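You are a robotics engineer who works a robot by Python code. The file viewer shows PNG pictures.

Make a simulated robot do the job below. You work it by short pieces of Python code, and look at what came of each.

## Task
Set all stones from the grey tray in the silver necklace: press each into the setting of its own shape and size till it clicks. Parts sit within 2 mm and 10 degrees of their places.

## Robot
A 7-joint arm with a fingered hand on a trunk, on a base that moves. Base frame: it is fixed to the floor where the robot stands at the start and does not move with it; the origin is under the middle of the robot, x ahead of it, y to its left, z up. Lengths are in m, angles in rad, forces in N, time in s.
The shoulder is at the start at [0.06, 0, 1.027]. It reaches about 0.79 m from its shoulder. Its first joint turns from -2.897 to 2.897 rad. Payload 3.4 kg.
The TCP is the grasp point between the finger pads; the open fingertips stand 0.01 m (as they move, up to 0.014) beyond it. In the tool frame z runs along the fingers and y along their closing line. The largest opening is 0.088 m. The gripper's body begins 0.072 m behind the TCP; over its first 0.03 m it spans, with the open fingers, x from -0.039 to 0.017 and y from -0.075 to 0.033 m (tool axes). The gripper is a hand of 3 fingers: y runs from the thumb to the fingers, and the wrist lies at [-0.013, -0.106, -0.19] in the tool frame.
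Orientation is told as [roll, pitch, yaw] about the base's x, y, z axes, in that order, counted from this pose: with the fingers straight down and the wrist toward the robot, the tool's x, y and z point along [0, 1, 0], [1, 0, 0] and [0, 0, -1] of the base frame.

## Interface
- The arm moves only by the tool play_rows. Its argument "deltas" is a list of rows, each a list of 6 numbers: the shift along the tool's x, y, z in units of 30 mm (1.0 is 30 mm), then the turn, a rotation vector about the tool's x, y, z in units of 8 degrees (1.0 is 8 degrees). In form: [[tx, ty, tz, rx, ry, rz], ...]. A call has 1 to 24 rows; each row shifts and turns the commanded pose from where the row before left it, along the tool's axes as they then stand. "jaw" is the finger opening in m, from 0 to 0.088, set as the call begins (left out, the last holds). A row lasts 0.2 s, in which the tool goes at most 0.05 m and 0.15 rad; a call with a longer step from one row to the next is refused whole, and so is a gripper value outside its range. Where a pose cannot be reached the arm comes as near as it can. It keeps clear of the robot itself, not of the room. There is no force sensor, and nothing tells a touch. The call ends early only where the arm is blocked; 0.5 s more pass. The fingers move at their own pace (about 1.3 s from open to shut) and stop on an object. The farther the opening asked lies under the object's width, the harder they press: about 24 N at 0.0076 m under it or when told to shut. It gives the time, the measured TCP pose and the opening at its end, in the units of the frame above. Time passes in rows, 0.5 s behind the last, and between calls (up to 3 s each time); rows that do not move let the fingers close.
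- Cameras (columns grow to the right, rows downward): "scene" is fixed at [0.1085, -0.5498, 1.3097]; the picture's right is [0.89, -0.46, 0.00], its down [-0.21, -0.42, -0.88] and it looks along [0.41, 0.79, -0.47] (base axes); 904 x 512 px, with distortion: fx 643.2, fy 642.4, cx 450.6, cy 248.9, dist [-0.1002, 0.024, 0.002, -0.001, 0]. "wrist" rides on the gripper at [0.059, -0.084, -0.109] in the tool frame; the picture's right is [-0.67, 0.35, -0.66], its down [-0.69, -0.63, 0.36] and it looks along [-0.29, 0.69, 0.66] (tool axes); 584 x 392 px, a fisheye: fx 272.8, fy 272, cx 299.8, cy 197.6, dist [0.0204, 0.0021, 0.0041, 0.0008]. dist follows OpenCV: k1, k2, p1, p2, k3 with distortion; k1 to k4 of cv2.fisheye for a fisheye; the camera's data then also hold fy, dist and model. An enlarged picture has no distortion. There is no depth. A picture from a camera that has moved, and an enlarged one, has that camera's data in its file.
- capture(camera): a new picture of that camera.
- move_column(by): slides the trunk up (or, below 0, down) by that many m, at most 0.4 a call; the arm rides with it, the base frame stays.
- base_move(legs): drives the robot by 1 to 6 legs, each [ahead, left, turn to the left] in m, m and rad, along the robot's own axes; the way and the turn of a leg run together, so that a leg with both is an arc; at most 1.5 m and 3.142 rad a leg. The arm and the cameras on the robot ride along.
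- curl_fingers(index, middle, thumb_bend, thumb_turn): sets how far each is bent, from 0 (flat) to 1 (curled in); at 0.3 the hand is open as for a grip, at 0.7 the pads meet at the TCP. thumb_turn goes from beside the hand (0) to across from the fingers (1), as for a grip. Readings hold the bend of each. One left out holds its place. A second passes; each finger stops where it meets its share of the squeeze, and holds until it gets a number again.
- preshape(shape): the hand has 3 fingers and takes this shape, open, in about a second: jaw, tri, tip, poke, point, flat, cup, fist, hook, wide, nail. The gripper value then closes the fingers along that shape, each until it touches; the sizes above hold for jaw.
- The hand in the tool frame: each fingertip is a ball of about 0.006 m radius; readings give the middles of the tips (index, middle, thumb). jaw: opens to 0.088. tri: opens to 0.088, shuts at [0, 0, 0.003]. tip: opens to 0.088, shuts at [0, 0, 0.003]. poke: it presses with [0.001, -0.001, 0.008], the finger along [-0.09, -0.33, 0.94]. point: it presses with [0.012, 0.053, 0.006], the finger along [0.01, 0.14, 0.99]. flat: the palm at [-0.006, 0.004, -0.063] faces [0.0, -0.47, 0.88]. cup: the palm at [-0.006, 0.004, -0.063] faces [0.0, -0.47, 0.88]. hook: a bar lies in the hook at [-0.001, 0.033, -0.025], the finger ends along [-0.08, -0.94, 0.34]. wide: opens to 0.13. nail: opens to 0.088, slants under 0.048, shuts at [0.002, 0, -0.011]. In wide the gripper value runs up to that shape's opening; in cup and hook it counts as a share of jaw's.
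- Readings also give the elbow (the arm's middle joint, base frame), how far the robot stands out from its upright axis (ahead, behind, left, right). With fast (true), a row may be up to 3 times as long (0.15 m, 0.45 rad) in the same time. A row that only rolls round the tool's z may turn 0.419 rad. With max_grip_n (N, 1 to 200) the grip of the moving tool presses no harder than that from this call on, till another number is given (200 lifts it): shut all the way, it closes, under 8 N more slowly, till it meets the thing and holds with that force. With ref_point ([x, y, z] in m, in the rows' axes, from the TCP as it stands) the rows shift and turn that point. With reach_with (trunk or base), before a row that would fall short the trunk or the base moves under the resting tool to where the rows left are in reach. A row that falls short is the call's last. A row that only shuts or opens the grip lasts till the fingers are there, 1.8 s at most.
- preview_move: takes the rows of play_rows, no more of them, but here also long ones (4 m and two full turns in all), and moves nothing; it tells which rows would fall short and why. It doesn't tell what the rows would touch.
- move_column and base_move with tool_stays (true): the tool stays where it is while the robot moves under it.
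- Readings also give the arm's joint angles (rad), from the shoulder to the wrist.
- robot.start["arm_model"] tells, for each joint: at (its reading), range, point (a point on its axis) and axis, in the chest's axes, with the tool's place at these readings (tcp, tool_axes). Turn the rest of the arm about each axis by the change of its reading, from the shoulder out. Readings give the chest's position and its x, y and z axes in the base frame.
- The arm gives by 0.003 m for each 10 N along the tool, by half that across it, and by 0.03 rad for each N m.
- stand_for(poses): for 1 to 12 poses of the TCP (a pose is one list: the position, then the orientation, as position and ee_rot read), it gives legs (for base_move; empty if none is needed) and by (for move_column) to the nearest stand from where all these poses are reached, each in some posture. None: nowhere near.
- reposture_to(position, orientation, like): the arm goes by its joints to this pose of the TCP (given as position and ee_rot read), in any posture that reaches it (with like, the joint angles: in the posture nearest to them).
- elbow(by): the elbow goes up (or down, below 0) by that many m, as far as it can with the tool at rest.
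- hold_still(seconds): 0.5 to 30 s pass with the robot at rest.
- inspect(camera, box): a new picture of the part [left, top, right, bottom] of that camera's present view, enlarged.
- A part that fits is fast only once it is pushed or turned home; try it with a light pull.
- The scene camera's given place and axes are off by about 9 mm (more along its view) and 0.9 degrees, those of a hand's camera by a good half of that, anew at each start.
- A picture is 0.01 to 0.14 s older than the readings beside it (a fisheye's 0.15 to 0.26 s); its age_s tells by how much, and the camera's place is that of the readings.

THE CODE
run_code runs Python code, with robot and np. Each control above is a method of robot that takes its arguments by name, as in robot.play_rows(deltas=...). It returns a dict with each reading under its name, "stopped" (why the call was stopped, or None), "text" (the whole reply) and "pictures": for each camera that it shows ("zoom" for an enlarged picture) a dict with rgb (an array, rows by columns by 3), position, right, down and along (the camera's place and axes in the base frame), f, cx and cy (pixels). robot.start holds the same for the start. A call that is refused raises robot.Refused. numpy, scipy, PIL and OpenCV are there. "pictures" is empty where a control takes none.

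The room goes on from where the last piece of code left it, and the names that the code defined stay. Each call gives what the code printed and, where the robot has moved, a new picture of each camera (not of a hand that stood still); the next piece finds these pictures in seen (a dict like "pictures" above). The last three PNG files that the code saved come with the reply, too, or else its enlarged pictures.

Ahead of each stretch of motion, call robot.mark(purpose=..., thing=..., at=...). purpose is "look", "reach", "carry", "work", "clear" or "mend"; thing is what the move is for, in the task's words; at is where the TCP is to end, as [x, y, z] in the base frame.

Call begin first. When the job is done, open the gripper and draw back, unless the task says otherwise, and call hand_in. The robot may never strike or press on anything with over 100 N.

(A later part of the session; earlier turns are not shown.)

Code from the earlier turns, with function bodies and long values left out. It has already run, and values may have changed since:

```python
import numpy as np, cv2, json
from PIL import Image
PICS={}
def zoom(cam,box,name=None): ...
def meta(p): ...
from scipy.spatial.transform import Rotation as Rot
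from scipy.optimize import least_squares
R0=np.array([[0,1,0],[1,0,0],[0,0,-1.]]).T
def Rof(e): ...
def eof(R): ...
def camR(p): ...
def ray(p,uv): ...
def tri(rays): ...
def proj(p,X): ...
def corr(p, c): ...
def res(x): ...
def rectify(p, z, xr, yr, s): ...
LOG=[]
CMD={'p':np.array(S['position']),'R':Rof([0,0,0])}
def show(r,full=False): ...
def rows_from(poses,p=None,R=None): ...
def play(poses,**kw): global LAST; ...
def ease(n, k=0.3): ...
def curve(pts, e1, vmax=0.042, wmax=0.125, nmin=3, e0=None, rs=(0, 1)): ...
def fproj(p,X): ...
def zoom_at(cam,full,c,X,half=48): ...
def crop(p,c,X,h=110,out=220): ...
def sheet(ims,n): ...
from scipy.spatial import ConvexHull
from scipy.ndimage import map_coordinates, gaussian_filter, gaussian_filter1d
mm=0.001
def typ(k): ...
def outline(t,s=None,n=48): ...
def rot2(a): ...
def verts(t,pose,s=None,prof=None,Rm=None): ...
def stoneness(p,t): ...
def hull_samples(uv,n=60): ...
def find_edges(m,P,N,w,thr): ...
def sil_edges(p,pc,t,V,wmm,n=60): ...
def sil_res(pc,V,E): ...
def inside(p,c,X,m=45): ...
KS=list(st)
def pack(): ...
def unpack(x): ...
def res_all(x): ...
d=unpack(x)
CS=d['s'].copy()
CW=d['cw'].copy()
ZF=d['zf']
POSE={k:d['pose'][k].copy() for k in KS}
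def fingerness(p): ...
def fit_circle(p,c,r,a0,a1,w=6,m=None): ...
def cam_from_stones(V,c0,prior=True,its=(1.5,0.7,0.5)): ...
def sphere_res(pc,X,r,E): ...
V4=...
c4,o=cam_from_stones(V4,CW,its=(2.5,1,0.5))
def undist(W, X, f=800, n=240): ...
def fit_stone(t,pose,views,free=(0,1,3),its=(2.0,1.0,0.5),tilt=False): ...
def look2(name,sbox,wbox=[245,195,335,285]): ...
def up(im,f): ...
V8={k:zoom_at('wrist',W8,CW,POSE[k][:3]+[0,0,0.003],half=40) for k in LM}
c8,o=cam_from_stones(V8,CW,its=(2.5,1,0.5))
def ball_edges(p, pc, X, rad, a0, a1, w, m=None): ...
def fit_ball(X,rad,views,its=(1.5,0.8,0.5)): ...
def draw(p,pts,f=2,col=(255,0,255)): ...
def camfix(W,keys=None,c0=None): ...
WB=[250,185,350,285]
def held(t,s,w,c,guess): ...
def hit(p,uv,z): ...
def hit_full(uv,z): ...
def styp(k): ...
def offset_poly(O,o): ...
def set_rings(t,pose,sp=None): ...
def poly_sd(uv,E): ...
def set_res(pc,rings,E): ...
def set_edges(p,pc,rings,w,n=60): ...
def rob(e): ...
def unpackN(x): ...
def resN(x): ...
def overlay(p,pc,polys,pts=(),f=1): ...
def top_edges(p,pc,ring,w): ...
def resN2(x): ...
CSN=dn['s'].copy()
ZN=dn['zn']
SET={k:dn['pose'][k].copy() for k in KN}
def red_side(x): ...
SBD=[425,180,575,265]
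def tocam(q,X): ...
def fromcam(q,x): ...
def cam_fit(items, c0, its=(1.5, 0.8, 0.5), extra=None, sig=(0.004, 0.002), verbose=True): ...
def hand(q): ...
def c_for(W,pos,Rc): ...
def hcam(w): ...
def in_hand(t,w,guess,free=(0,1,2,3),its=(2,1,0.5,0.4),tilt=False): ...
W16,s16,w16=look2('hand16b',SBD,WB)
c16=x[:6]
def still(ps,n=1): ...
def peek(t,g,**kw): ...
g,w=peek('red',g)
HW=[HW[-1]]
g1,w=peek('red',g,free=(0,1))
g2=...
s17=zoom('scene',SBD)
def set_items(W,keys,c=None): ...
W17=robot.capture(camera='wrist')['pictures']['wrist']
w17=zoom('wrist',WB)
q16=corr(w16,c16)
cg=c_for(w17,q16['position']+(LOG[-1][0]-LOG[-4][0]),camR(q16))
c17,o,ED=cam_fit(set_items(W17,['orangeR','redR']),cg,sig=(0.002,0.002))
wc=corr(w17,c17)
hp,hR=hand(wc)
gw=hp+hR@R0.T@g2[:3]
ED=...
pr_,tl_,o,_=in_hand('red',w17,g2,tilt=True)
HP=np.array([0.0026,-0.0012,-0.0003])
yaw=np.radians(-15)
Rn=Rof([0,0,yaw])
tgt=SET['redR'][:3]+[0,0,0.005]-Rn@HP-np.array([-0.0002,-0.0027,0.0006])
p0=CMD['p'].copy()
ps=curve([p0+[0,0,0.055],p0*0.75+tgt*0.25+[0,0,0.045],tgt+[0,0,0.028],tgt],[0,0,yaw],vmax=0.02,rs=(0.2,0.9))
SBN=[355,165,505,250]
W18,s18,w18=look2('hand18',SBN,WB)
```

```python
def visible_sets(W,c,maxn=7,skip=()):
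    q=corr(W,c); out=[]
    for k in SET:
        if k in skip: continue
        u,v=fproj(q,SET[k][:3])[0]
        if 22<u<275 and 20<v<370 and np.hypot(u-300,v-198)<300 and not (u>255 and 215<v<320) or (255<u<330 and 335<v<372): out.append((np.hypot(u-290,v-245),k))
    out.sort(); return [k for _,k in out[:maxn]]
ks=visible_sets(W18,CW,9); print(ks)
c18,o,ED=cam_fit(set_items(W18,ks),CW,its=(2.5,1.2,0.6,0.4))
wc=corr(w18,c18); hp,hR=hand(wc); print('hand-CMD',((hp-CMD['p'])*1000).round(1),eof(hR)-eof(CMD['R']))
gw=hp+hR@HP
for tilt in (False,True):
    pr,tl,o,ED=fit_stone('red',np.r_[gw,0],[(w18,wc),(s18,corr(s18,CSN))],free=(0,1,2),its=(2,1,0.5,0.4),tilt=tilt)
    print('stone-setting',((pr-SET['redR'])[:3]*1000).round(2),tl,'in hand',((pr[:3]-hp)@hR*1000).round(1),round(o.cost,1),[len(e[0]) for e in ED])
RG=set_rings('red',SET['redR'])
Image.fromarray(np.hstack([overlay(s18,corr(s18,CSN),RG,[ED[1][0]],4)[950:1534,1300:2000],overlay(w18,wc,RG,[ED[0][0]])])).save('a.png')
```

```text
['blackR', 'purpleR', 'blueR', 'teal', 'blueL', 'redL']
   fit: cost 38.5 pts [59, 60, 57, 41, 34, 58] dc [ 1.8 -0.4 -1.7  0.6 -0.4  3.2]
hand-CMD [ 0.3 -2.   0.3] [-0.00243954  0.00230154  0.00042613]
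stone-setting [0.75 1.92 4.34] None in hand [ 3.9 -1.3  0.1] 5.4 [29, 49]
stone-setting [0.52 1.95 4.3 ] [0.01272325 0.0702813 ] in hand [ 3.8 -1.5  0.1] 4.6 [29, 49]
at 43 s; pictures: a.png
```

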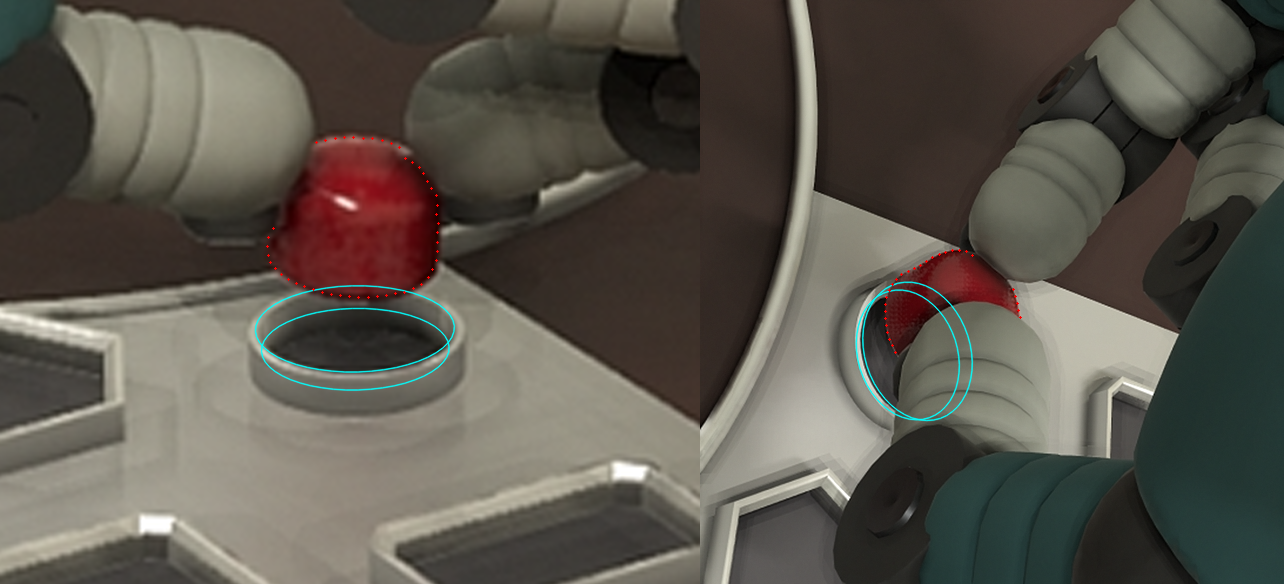

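```python
def measure_place(t,key,hpguess,sbox,tilt=False,skip=(),ang=None):
    global LASTM
    W=robot.capture(camera='wrist')['pictures']['wrist']; s=zoom('scene',sbox); w=zoom('wrist',WB)
    its=set_items(W,visible_sets(W,CW,7,skip=tuple(skip)+(key,)))
    c,o,ED=cam_fit(its,CW,its=(2.5,1.2,0.6,0.4))
    wc=corr(w,c); hp,hR=hand(wc)
    pr,tl,o,ED=fit_stone(t,np.r_[hp+hR@hpguess,SET[key][3] if ang is None else ang],[(w,wc),(s,corr(s,CSN))],free=(0,1,2,3),its=(2,1,0.5,0.4),tilt=tilt)
    print('   hand-CMD',((hp-CMD['p'])*1000).round(1),'stone-setting',((pr-SET[key])[:3]*1000).round(2),'ang',round(np.degrees(pr[3]-SET[key][3]),1),tl,'in hand',((pr[:3]-hp)@hR*1000).round(1),round(o.cost,1),[len(e[0]) for e in ED])
    RG=set_rings(t,SET[key]); u,v=(proj(corr(s,CSN),SET[key][:3])[0]*4).astype(int); im=overlay(s,corr(s,CSN),RG,[ED[1][0]],4)
    im=np.pad(im,((600,600),(600,600),(0,0)))[v+600-380:v+600+204,u+600-400:u+600+400]
    LASTM=dict(im=np.hstack([im,overlay(w,wc,RG,[ED[0][0]])]),hp=hp,hR=hR,c=c,s=s,w=w,W=W,pr=pr)
    return pr,(pr[:3]-hp)@hR
p0=CMD['p'].copy(); Rn=CMD['R']; dl=np.array([-0.0006,-0.0022,-0.0033])
r=play(still([(p0+dl*[0.8,0.8,0.5],Rn),(p0+dl,Rn)],4))
pr,HP=measure_place('red','redR',np.array([0.0039,-0.0013,0.0001]),SBN)
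Image.fromarray(LASTM['im']).save('a.png')
```

```text
t 44.1 pos [0.5065, 0.3457, 0.8318] rot [-0.003, 0.002, -0.264] gap 0.0045 stopped None
   tips [[0.0036, 0.0074, -0.0089], [-0.0078, -0.0024, -0.0439], [0.0019, -0.0128, -0.0106]] bend [0.74, 0.97, 0.5, 1.0]
   meas-cmd mm [ 1.4 -0.9  1.8] rot [-0.003   0.002  -0.0022]
   fit: cost 31.9 pts [59, 60, 58, 41, 45] dc [ 3.4 -0.7  1.7  0.5  0.9  1.5]
   hand-CMD [-0.1 -1.8  0.9] stone-setting [-0.22 -0.14  1.54] ang 0.0 None in hand [ 3.8 -1.3  0.1] 6.2 [31, 50]
at 44 s; pictures: scene, wrist, a.png
```

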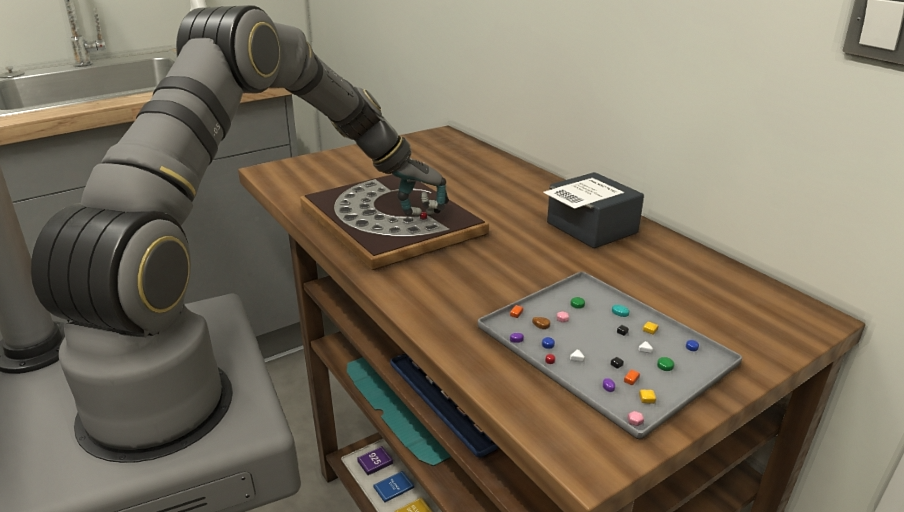

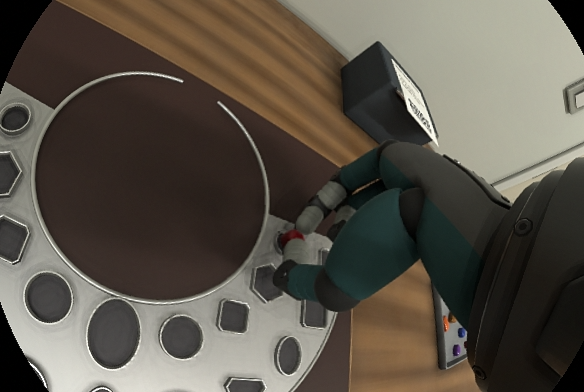

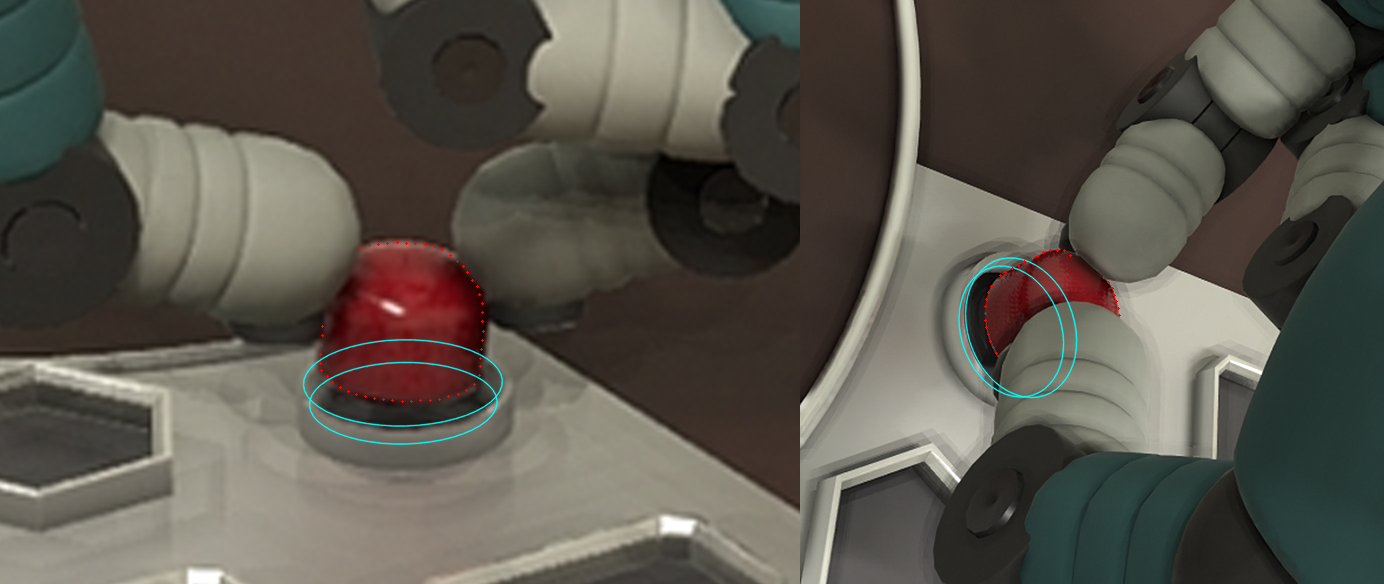

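```python
p0=CMD['p'].copy(); dl=np.array([0.0003,0.0001,-0.0042])
robot.mark(purpose='carry',thing='small round red stone',at=(p0+dl).tolist())
r=play(still([(p0+dl*0.55,Rn),(p0+dl,Rn)],4))
pr,HP=measure_place('red','redR',HP,SBN)
Image.fromarray(LASTM['im']).save('a.png')
```

```text
t 45.4 pos [0.5068, 0.3443, 0.8253] rot [-0.003, 0.002, -0.264] gap 0.0046 stopped None
   tips [[0.0025, 0.0075, -0.0101], [-0.0078, -0.0024, -0.0439], [0.0019, -0.0128, -0.0106]] bend [0.74, 0.97, 0.5, 1.0]
   meas-cmd mm [ 1.4 -2.4 -0.5] rot [-0.003   0.002  -0.0022]
   fit: cost 34.1 pts [60, 60, 58, 41, 49] dc [ 1.2 -2.8  2.4  2.3  0.8  1.4]
   hand-CMD [-0.1 -2.4  1.3] stone-setting [-0.43  0.48 -1.38] ang 0.0 None in hand [ 4.7 -2.  -0.7] 9.2 [29, 41]
at 45 s; pictures: scene, wrist, a.png
```

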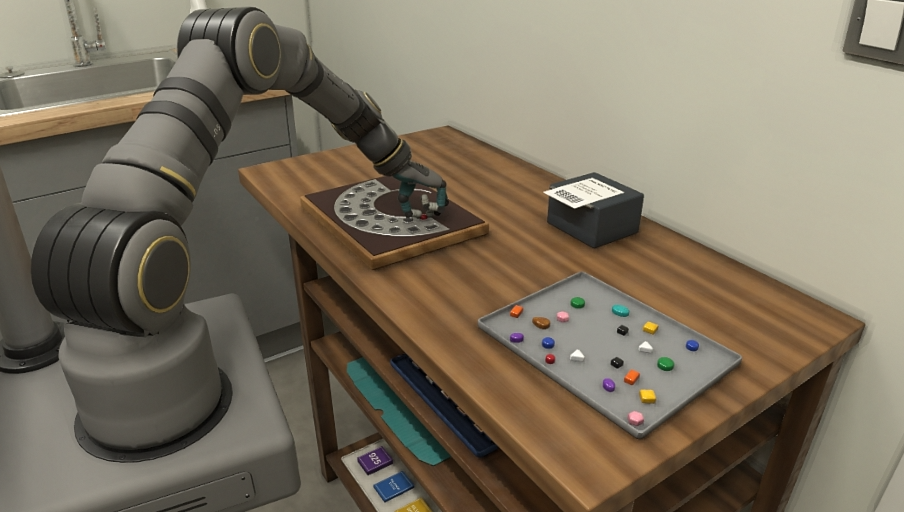

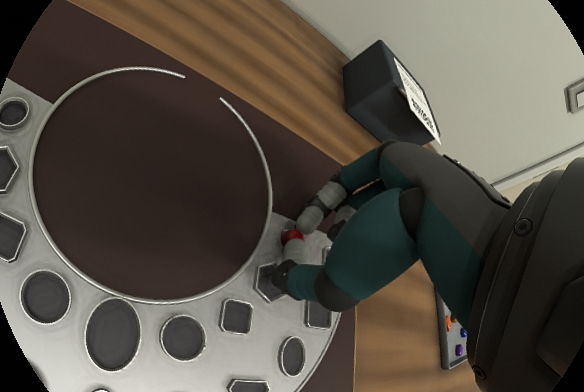

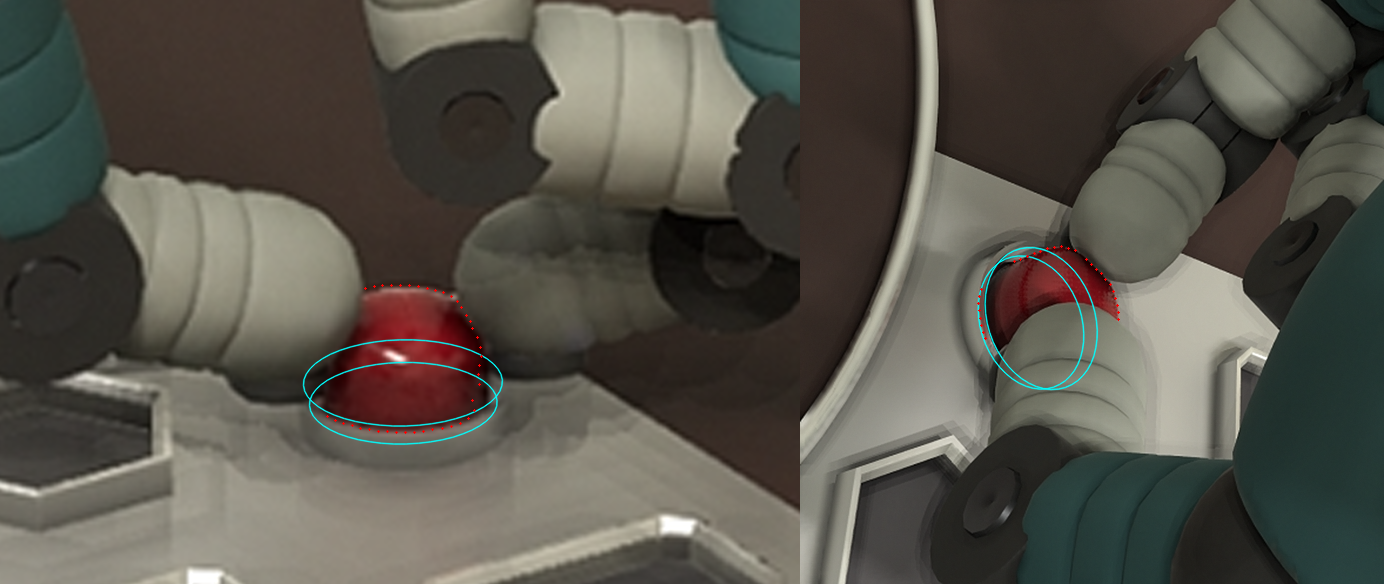

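```python
p0=CMD['p'].copy()
robot.mark(purpose='work',thing='small round red stone',at=(p0+[0,0,0.001]).tolist())
r=play(still([(p0+[0,0,0.001],Rn),(p0+[0,0,0.005],Rn),(p0+[0,0,0.008],Rn)],4),jaw=0.016)
def seated_edges(p,pc,t,pose,key,w):
    V=verts(t,pose); n=len(V)//3; V=V.copy(); V[:n,2]=np.maximum(V[:n,2],ZN+0.0012)
    E,s=sil_edges(p,pc,t,V,w)
    uv=proj(pc,V); hv=ConvexHull(uv).vertices; h=uv[hv]; d_=np.roll(h,-1,0)-h; N=np.c_[d_[:,1],-d_[:,0]]; N/=np.linalg.norm(N,axis=1)[:,None]
    j=(E@N.T-(h*N).sum(1)).argmax(1) if len(E) else np.zeros(0,int)
    low=(hv<n)&(np.roll(hv,-1)<n)
    return E[~low[j]],s
def fit_seated(key,views,z0=-0.003,its=(1.5,0.8,0.5),free=(0,1,2),tilt=False,ang=None):
    t=styp(key); pose=SET[key]+[0,0,z0,0]; free=list(free); x=np.zeros(len(free)+(2 if tilt else 0))
    if ang is not None: pose[3]=ang
    def PV(x):
        q=pose.copy(); q[free]+=x[:len(free)]; return q
    def VV(x): return verts(t,PV(x),Rm=Rot.from_rotvec([x[-2],x[-1],0]).as_matrix() if tilt else None)
    sig=np.array([{0:0.0005,1:0.0005,2:0.003,3:0.05}[i] for i in free]+([0.1,0.1] if tilt else []))
    for w in its:
        ED=[seated_edges(p,pc,t,PV(x),key,w) for p,pc in views]
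        def f(x):
            V=VV(x); return np.concatenate([x/sig]+[rob(sil_res(pc,V,E)/np.hypot(0.6,0.05*s)) for (p,pc),(E,s) in zip(views,ED) if len(E)>3])
        o=least_squares(f,x,x_scale=sig); x=o.x
    return x,o,ED
def check_seat(key,sbox,wrist=True,z0=-0.002,skip=()):
    global LASTM
    s=zoom('scene',sbox); views=[(s,corr(s,CSN))]
    if wrist:
        W=robot.capture(camera='wrist')['pictures']['wrist']; w=zoom('wrist',WB)
        c,o,ED=cam_fit(set_items(W,visible_sets(W,CW,7,skip=tuple(skip)+(key,))),CW,its=(2.5,1.2,0.6,0.4)); wc=corr(w,c); views.append((w,wc)); hp,hR=hand(wc)
        print('   hand-CMD',((hp-CMD['p'])*1000).round(1),'hand over rim',((hp-SET[key][:3])*1000).round(1))
    x,o,ED=fit_seated(key,views,z0); print('   seat dx,dy,z',((x+[0,0,z0])*1000).round(2),round(o.cost,1),[len(e[0]) for e in ED])
    RG=set_rings(styp(key),SET[key])[:1]; u,v=(proj(corr(s,CSN),SET[key][:3])[0]*4).astype(int); im=overlay(s,corr(s,CSN),[],[ED[0][0]],4)
    im=np.pad(im,((600,600),(600,600),(0,0)))[v+600-380:v+600+204,u+600-400:u+600+400]
    LASTM=dict(im=np.hstack([im,overlay(w,wc,[],[ED[1][0]])]) if wrist else im,s=s)
    if wrist: LASTM.update(hp=hp,hR=hR,w=w,c=c)
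    return x+[0,0,z0]
x=check_seat('redR',SBN); Image.fromarray(LASTM['im']).save('a.png')
```

```text
t 46.9 pos [0.5074, 0.3457, 0.8329] rot [-0.003, 0.002, -0.264] gap 0.0162 stopped None
   tips [[0.0013, 0.0142, -0.0101], [-0.0074, -0.0035, -0.0394], [0.0016, -0.0146, -0.0115]] bend [0.72, 0.93, 0.5, 1.0]
   meas-cmd mm [ 2.  -1.  -0.9] rot [-0.003   0.002  -0.0022]
   fit: cost 30.2 pts [58, 60, 58, 40, 48] dc [ 3.5 -2.4 -0.3  0.1  0.1  1.4]
   hand-CMD [-0.5 -2.2  0.7] hand over rim [-0.1 -4.4  5.3]
   seat dx,dy,z [ 0.01  0.1  -2.38] 2.0 [34, 20]
at 47 s; pictures: scene, wrist, a.png
```

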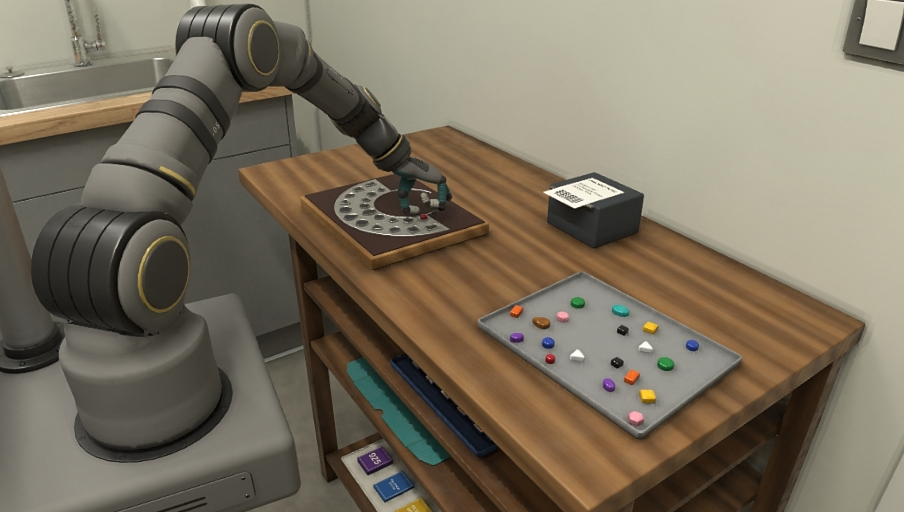

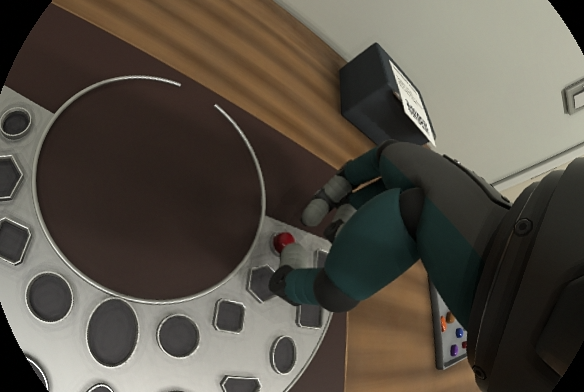

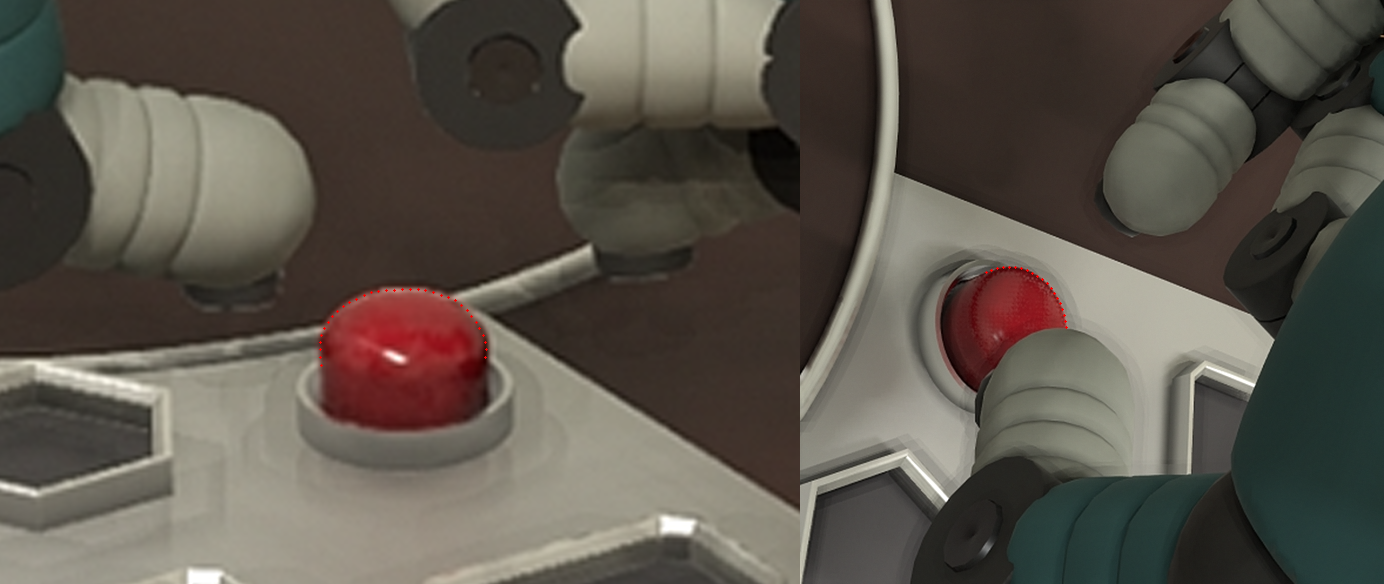

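```python
p0=CMD['p'].copy(); a=p0+Rn@np.array([0.0014,-0.001,0])
robot.mark(purpose='work',thing='small round red stone',at=(a-[0,0,0.008]).tolist())
r=play(still([(a,Rn),(a-[0,0,0.002],Rn),(a-[0,0,0.005],Rn),(a-[0,0,0.008],Rn)],4),jaw=0.001,max_grip_n=8)
x=check_seat('redR',SBN,z0=-0.003); im1=LASTM['im']
Image.fromarray(im1).save('a.png')
```

```text
t 48.6 pos [0.5061, 0.347, 0.8296] rot [-0.001, 0.001, -0.262] gap 0.0 stopped None
   tips [[0.0045, 0.001, -0.0123], [-0.0062, -0.0034, -0.0438], [0.0028, -0.0078, -0.0123]] bend [0.77, 0.96, 0.5, 1.0]
   meas-cmd mm [ 1.3 -1.3  3.8] rot [-0.001   0.001  -0.0002]
   fit: cost 31.5 pts [59, 60, 57, 30, 49] dc [-0.6 -4.1  2.6  1.   0.2  1.5]
   hand-CMD [-1.  -2.1  3.5] hand over rim [-1.2 -2.7  0.1]
   seat dx,dy,z [ 0.54 -0.13 -4.62] 5.4 [32, 4]
at 49 s; pictures: scene, wrist, a.png
```

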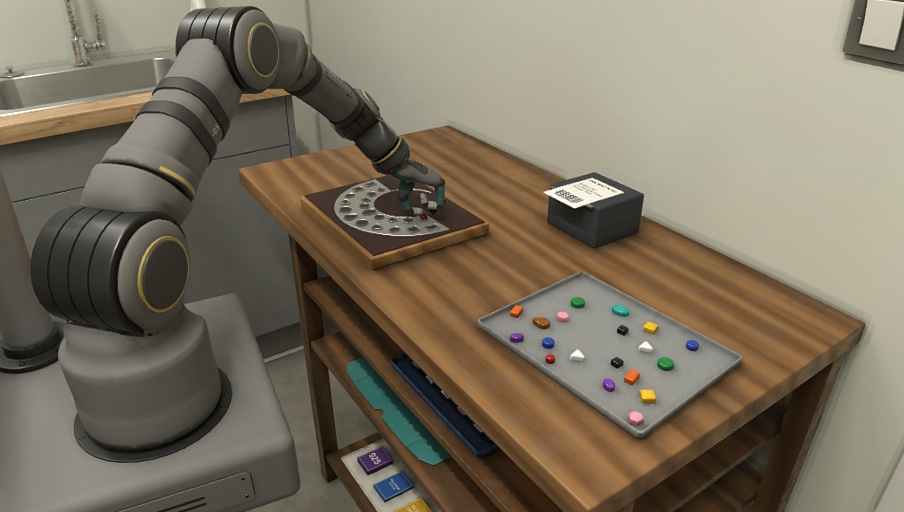

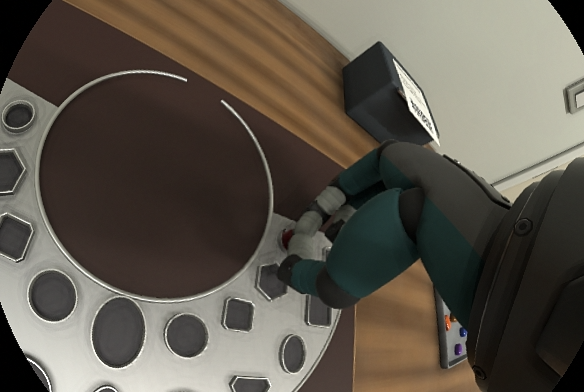

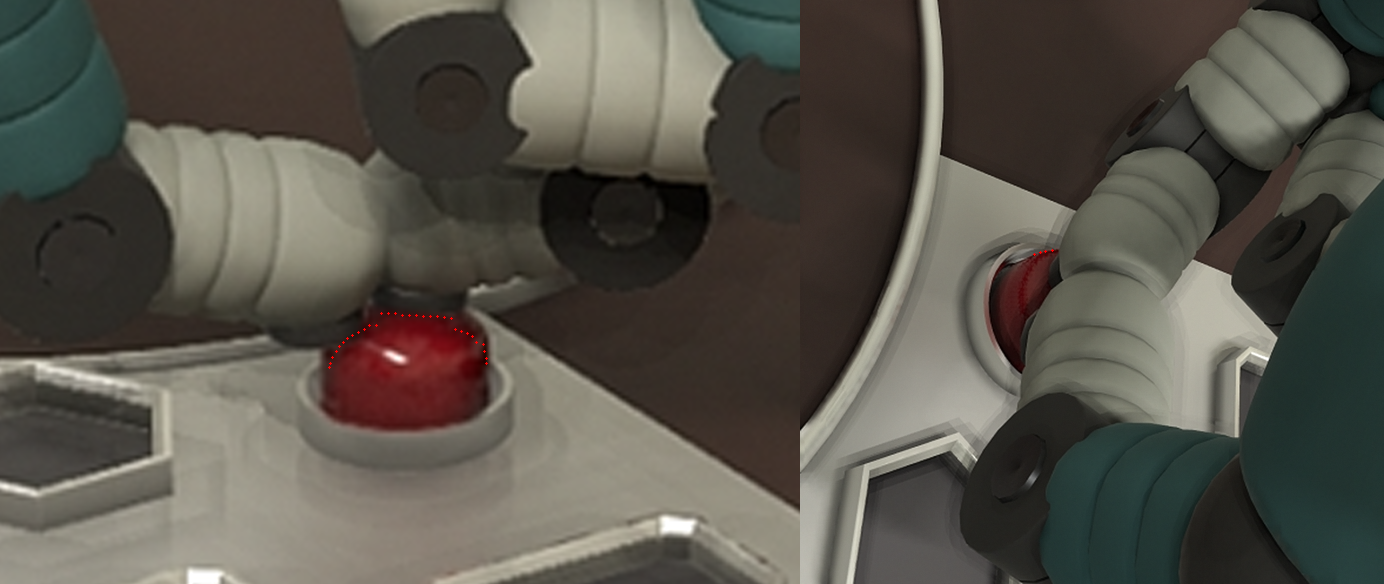

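```python
def glint(s,key,c=None):
    pc=corr(s,CSN); u,v=proj(pc,SET[key][:3]+[0,0,0.003])[0].astype(int); G=s['rgb'][v-14:v+14,u-14:u+14,1].astype(float)
    G=gaussian_filter(G,0.6); j=np.unravel_index(G.argmax(),G.shape); Wt=np.clip(G-0.5*G.max(),0,None); yy,xx=np.mgrid[:28,:28]; Wt*=np.hypot(yy-j[0],xx-j[1])<5
    return np.round([u-14+(Wt*xx).sum()/Wt.sum(),v-14+(Wt*yy).sum()/Wt.sum()],2)
print(glint(LASTM['s'],'redR')); ims=[im1]
for i in range(2):
    r=play(still([(CMD['p']-[0,0,0.003],Rn)],4))
    x=check_seat('redR',SBN,z0=-0.003); ims.append(LASTM['im']); g=glint(LASTM['s'],'redR'); print(g)
    if i==0: g0=g
Image.fromarray(np.vstack([im[150:520] for im in ims])).save('a.png')
```

```text
[411.4  312.79]
t 49.7 pos [0.506, 0.3472, 0.8292] rot [0.002, -0.003, -0.263] gap 0.0 stopped None
   tips [[0.0045, 0.001, -0.0123], [-0.0064, -0.0034, -0.0455], [0.002, -0.0079, -0.0129]] bend [0.77, 0.97, 0.5, 1.0]
   meas-cmd mm [ 1.2 -1.1  6.4] rot [ 0.002  -0.003  -0.0012]
   fit: cost 32.2 pts [60, 60, 56, 34, 50] dc [-0.8 -0.5  1.8  1.4 -0.2  0.9]
   hand-CMD [-1.1 -2.1  6.1] hand over rim [-1.3 -2.7 -0.3]
   seat dx,dy,z [ 0.49 -0.17 -4.15] 4.5 [32, 4]
[411.41 312.78]
t 50.8 pos [0.5063, 0.3463, 0.8278] rot [0.004, -0.005, -0.261] gap 0.0004 stopped None
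   tips [[0.0038, 0.0001, -0.013], [-0.0064, -0.0034, -0.0455], [0.002, -0.0079, -0.0129]] bend [0.77, 0.97, 0.5, 1.0]
   meas-cmd mm [ 1.5 -2.   8. ] rot [ 0.004  -0.005   0.0008]
   fit: cost 30.4 pts [60, 60, 56, 32, 48] dc [-0.6 -1.   2.5  1.3 -0.8  0.9]
   hand-CMD [-1.  -2.   8.4] hand over rim [-1.2 -2.6 -1. ]
   seat dx,dy,z [ 0.5  -0.12 -4.55] 5.2 [32, 4]
[411.45 312.76]
at 51 s; pictures: scene, wrist, a.png
```

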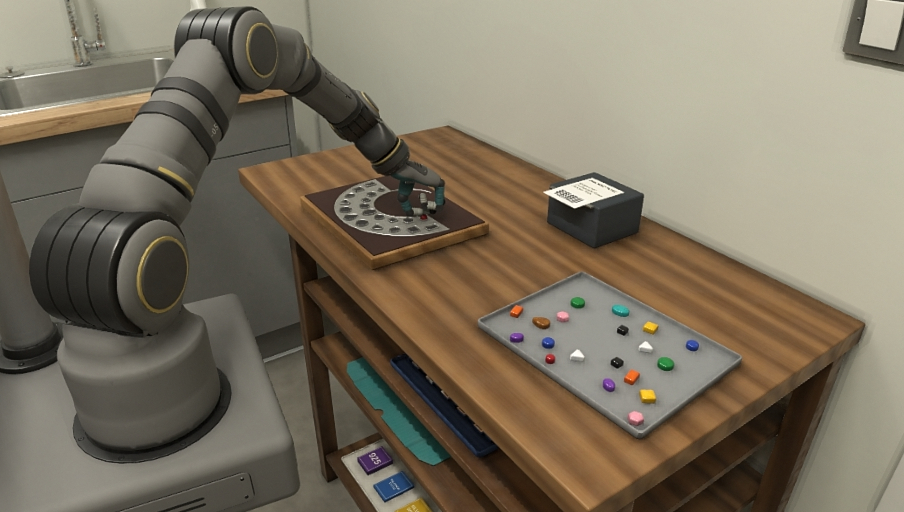

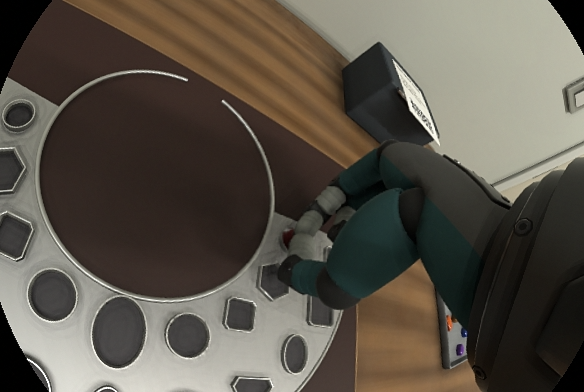

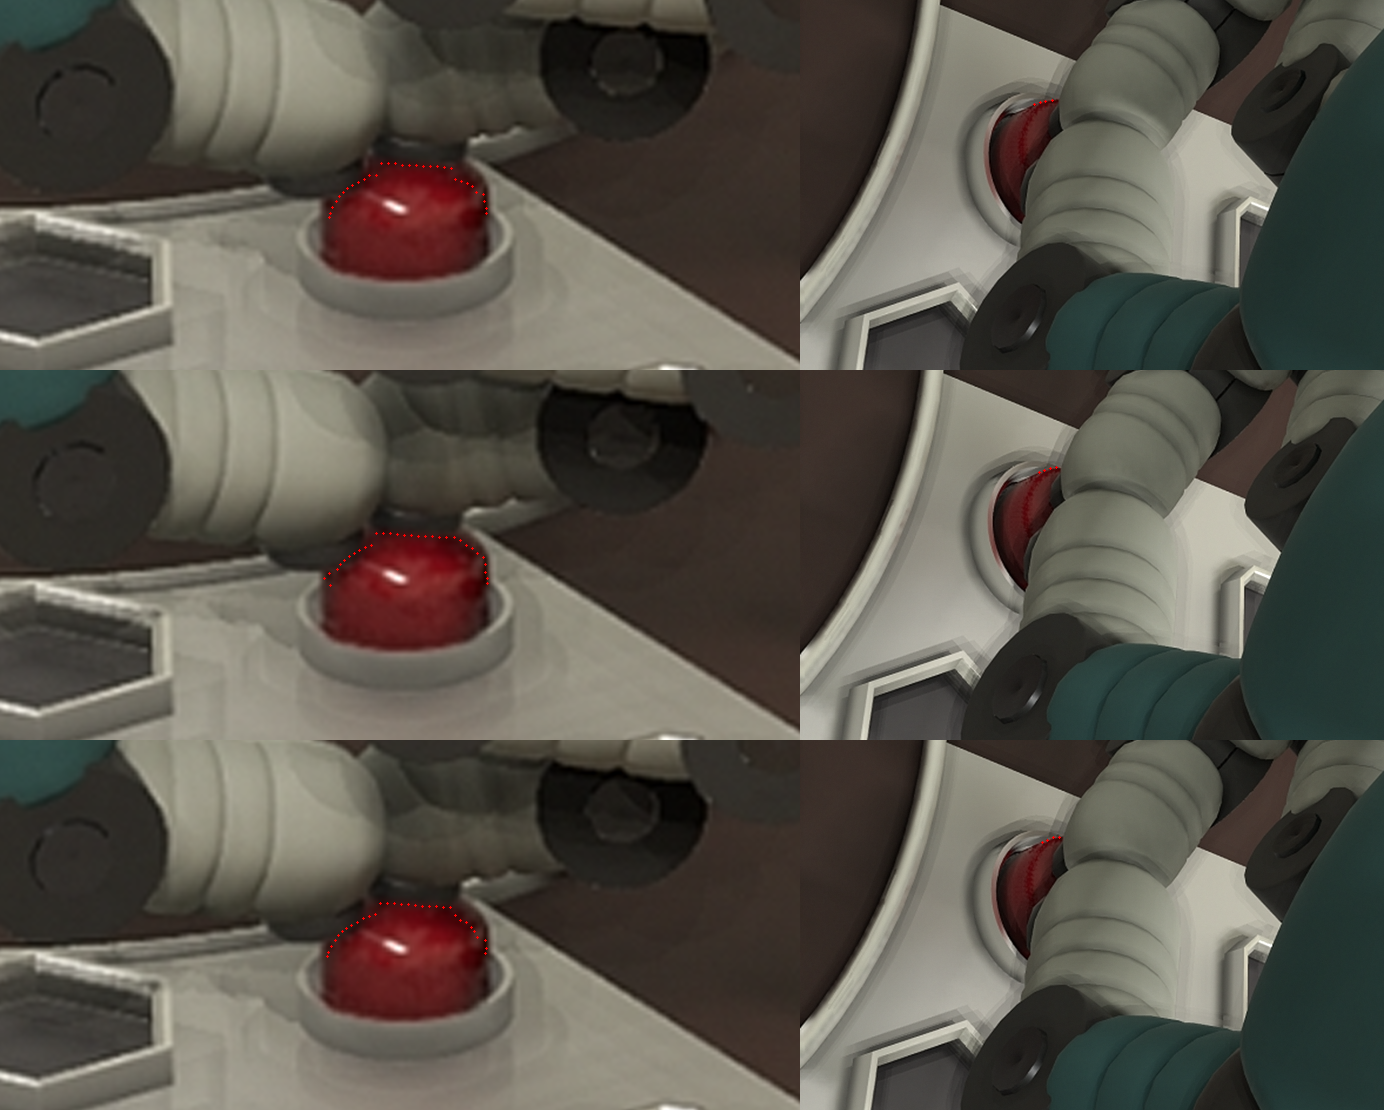

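```python
robot.mark(purpose='clear',thing='small round red stone',at=(CMD['p']+[0,0,0.02]).tolist())
r=play(still(curve([CMD['p']+[0,0,0.022]],[0,0,yaw],vmax=0.012),4))
x=check_seat('redR',SBN,z0=-0.0024); print(glint(LASTM['s'],'redR')); Image.fromarray(LASTM['im']).save('a.png')
tb=[zoom('scene',b) for b in ([570,360,720,445],[465,275,615,360])]
Image.fromarray(np.hstack([crop(tb[0],CS,POSE['pinkB'][:3],170,700),crop(V4['pinkB'],c4,POSE['pinkB'][:3],200,700)])).save('b.png')
Image.fromarray(np.hstack([crop(tb[1],CS,POSE['orangeA'][:3]+[-0.015,0,0],230,700),crop(V4['orangeA'],c4,POSE['orangeA'][:3],280,700)])).save('c.png')
```

```text
t 52.3 pos [0.5057, 0.3473, 0.8426] rot [0.0, 0.0, -0.261] gap 0.0 stopped None
   tips [[0.0062, -0.0009, -0.0117], [-0.0068, -0.0014, -0.0493], [0.0016, -0.0058, -0.0123]] bend [0.77, 1.0, 0.53, 1.0]
   meas-cmd mm [ 0.9 -1.   0.8] rot [0.     0.     0.0008]
   fit: cost 30.3 pts [60, 59, 58, 50, 48] dc [-0.3  6.2 -2.6 -0.8  1.2  0.7]
   hand-CMD [-0.2 -2.5  0.8] hand over rim [-0.4 -3.1 13.4]
   seat dx,dy,z [-0.11 -0.02 -2.43] 3.4 [34, 33]
[411.36 312.75]
at 52 s; pictures: scene, wrist, a.png, b.png, c.png
```

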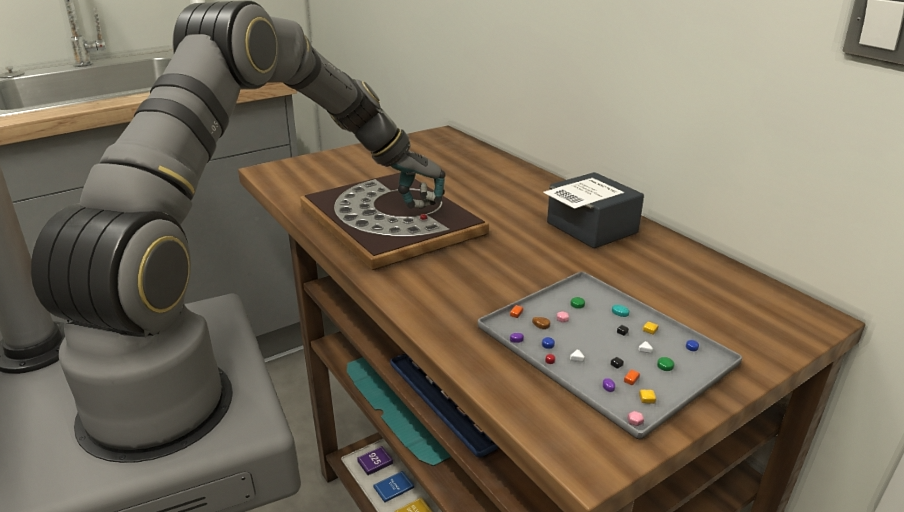

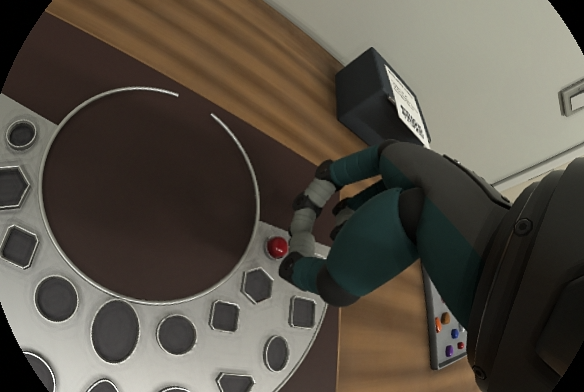

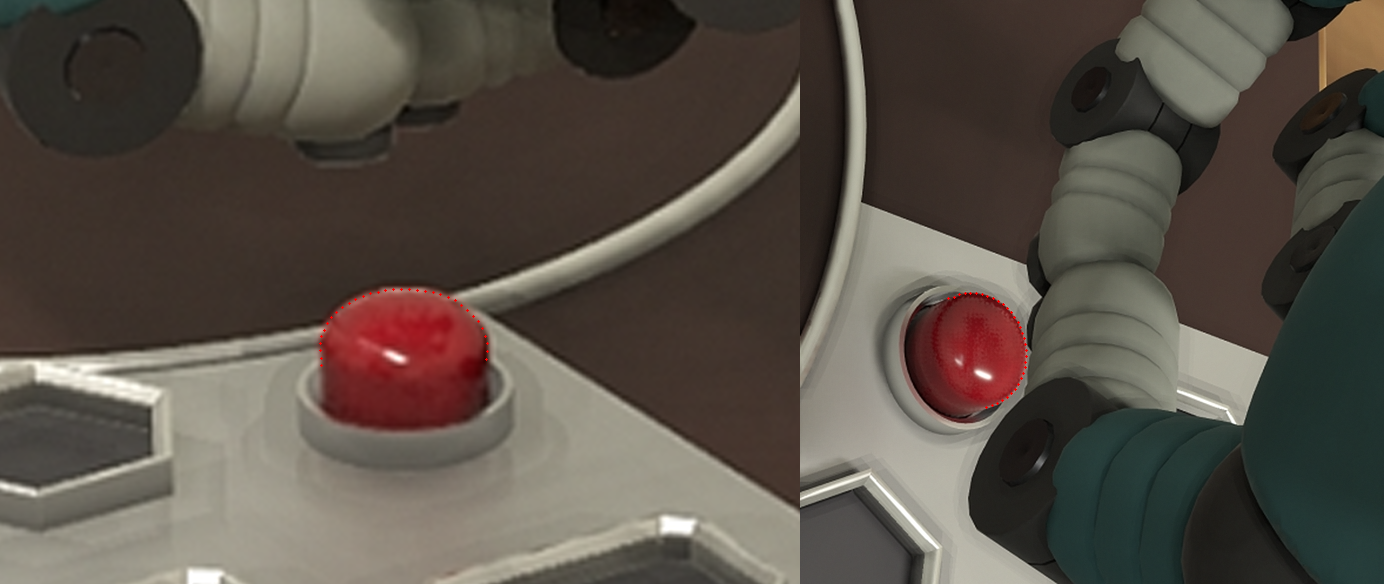

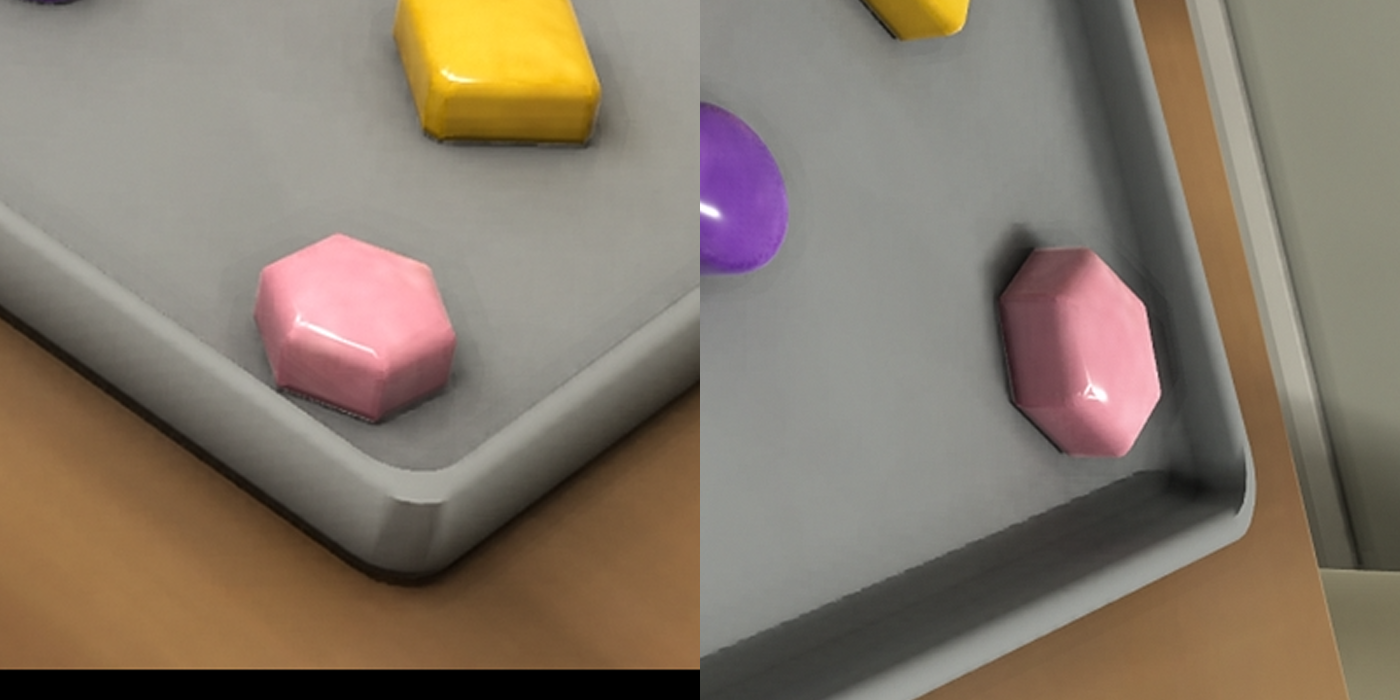

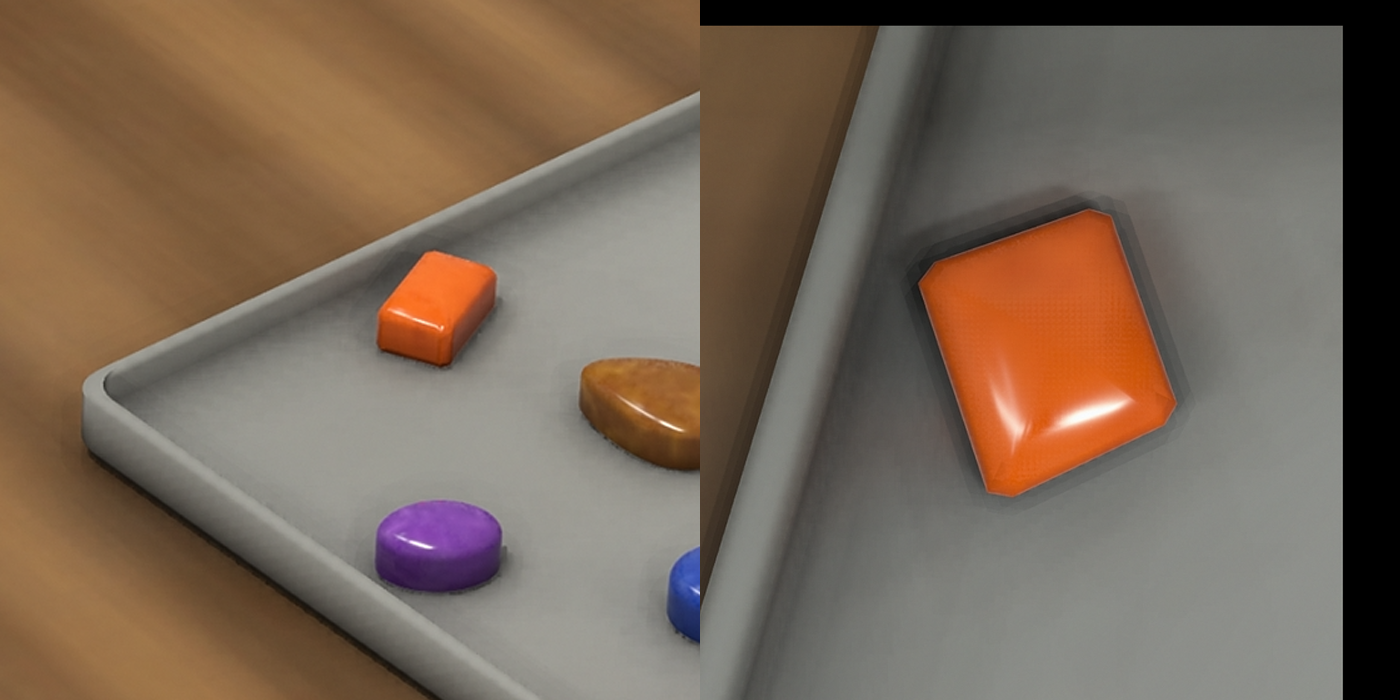

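```python
def tray_verts(x):
    cx,cy,th,a,b,zt,zb=x; c=0.003
    O=np.array([[a,b-c],[a-c,b],[-a+c,b],[-a,b-c],[-a,-b+c],[-a+c,-b],[a-c,-b],[a,-b+c]])@rot2(th).T+[cx,cy]
    return np.vstack([np.c_[O,np.full(8,zt)],np.c_[O,np.full(8,zb)]])
sT=corr(PICS['s_tray0'],CS)
cs_=[hit(sT,u,0.809) for u in [(63,158),(360,17),(836,266),(535,485)]]; print(np.round(cs_,4))
ctr=np.mean(cs_,0); xt=np.array([ctr[0],ctr[1],np.radians(10),0.104,0.143,0.809,0.801])
tv=[(PICS['s_tray0'],sT),(PICS['w_tray0'],corr(PICS['w_tray0'],d['w0'])),(tb[0],corr(tb[0],CS)),(tb[1],corr(tb[1],CS)),(V4['pinkB'],corr(V4['pinkB'],c4)),(V4['orangeA'],corr(V4['orangeA'],c4)),(V8['pinkB'],corr(V8['pinkB'],c8))]
for w in (5,2.5,1.2,0.8):
    ED=[]
    for p,pc in tv:
        im=p['rgb'].astype(float); m=gaussian_filter(-(im[...,0]-im[...,2])/(im.mean(2)+15)*100,0.8)
        V=tray_verts(xt); Vc=(V-pc['position'])@camR(pc)
        uv=proj(pc,V); P,N=hull_samples(uv,500); H,Wd=m.shape; i=(P[:,0]>8)&(P[:,0]<Wd-8)&(P[:,1]>8)&(P[:,1]<H-8)
        s=p['f']/np.linalg.norm(V.mean(0)-pc['position'])*mm
        if i.sum()==0 or Vc[:,2].min()<0.01: ED.append(np.zeros((0,2))); continue
        E,ok=find_edges(m,P[i],N[i],max(3,w*s),3); ED.append(E[ok])
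    o=least_squares(lambda x:np.concatenate([rob(sil_res(pc,tray_verts(x),E)/1.0) for (p,pc),E in zip(tv,ED) if len(E)]),xt,x_scale=[.001,.001,.01,.001,.001,.001,.001]); xt=o.x
    print(xt.round(4),np.degrees(xt[2]).round(1),round(o.cost),[len(e) for e in ED])
print('wall above floor',xt[5]-ZF)
for k in KS:
    if k=='redB': continue
    l=(POSE[k][:2]-xt[:2])@rot2(xt[2]); print(k,'to outer faces front/back/right/left',np.round([l[0]+xt[3],xt[3]-l[0],l[1]+xt[4],xt[4]-l[1]],3))
```

```text
[[ 0.4576  0.0678  0.809 ]
 [ 0.662   0.1126  0.809 ]
 [ 0.7174 -0.1508  0.809 ]
 [ 0.513  -0.1934  0.809 ]]
[ 0.5863 -0.0421  0.2049  0.1051  0.1354  0.8103  0.8008] 11.7 26 [381, 311, 79, 105, 41, 0, 31]
[ 0.5863 -0.0419  0.206   0.1052  0.1353  0.8102  0.8009] 11.8 25 [500, 500, 146, 147, 43, 51, 32]
[ 0.5863 -0.0419  0.206   0.1052  0.1353  0.8102  0.8009] 11.8 25 [500, 500, 146, 147, 43, 51, 32]
[ 0.5863 -0.0419  0.2059  0.1052  0.1353  0.8102  0.8009] 11.8 24 [500, 500, 146, 147, 43, 51, 32]
wall above floor 0.006958732214507379
orangeA to outer faces front/back/right/left [0.06  0.15  0.255 0.015]
greenA to outer faces front/back/right/left [0.143 0.067 0.218 0.053]
pinkA to outer faces front/back/right/left [0.101 0.11  0.207 0.064]
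brown to outer faces front/back/right/left [0.068 0.143 0.216 0.055]
purpleA to outer faces front/back/right/left [0.019 0.192 0.211 0.059]
blueA to outer faces front/back/right/left [0.043 0.168 0.178 0.092]
redA to outer faces front/back/right/left [0.021 0.19  0.153 0.117]
whiteA to outer faces front/back/right/left [0.052 0.159 0.137 0.134]
teal to outer faces front/back/right/left [0.175 0.036 0.168 0.103]
blackA to outer faces front/back/right/left [0.14  0.07  0.136 0.135]
yellowA to outer faces front/back/right/left [0.174 0.037 0.116 0.155]
whiteB to outer faces front/back/right/left [0.133 0.077 0.094 0.177]
blueB to outer faces front/back/right/left [0.184 0.026 0.058 0.213]
greenB to outer faces front/back/right/left [0.125 0.085 0.057 0.213]
blackB to outer faces front/back/right/left [0.08  0.131 0.097 0.174]
orangeB to outer faces front/back/right/left [0.072 0.138 0.068 0.203]
purpleB to outer faces front/back/right/left [0.039 0.171 0.076 0.194]
yellowB to outer faces front/back/right/left [0.059 0.152 0.035 0.236]
pinkB to outer faces front/back/right/left [0.019 0.192 0.021 0.25 ]
at 52 s; pictures: none, as the robot has not moved
```

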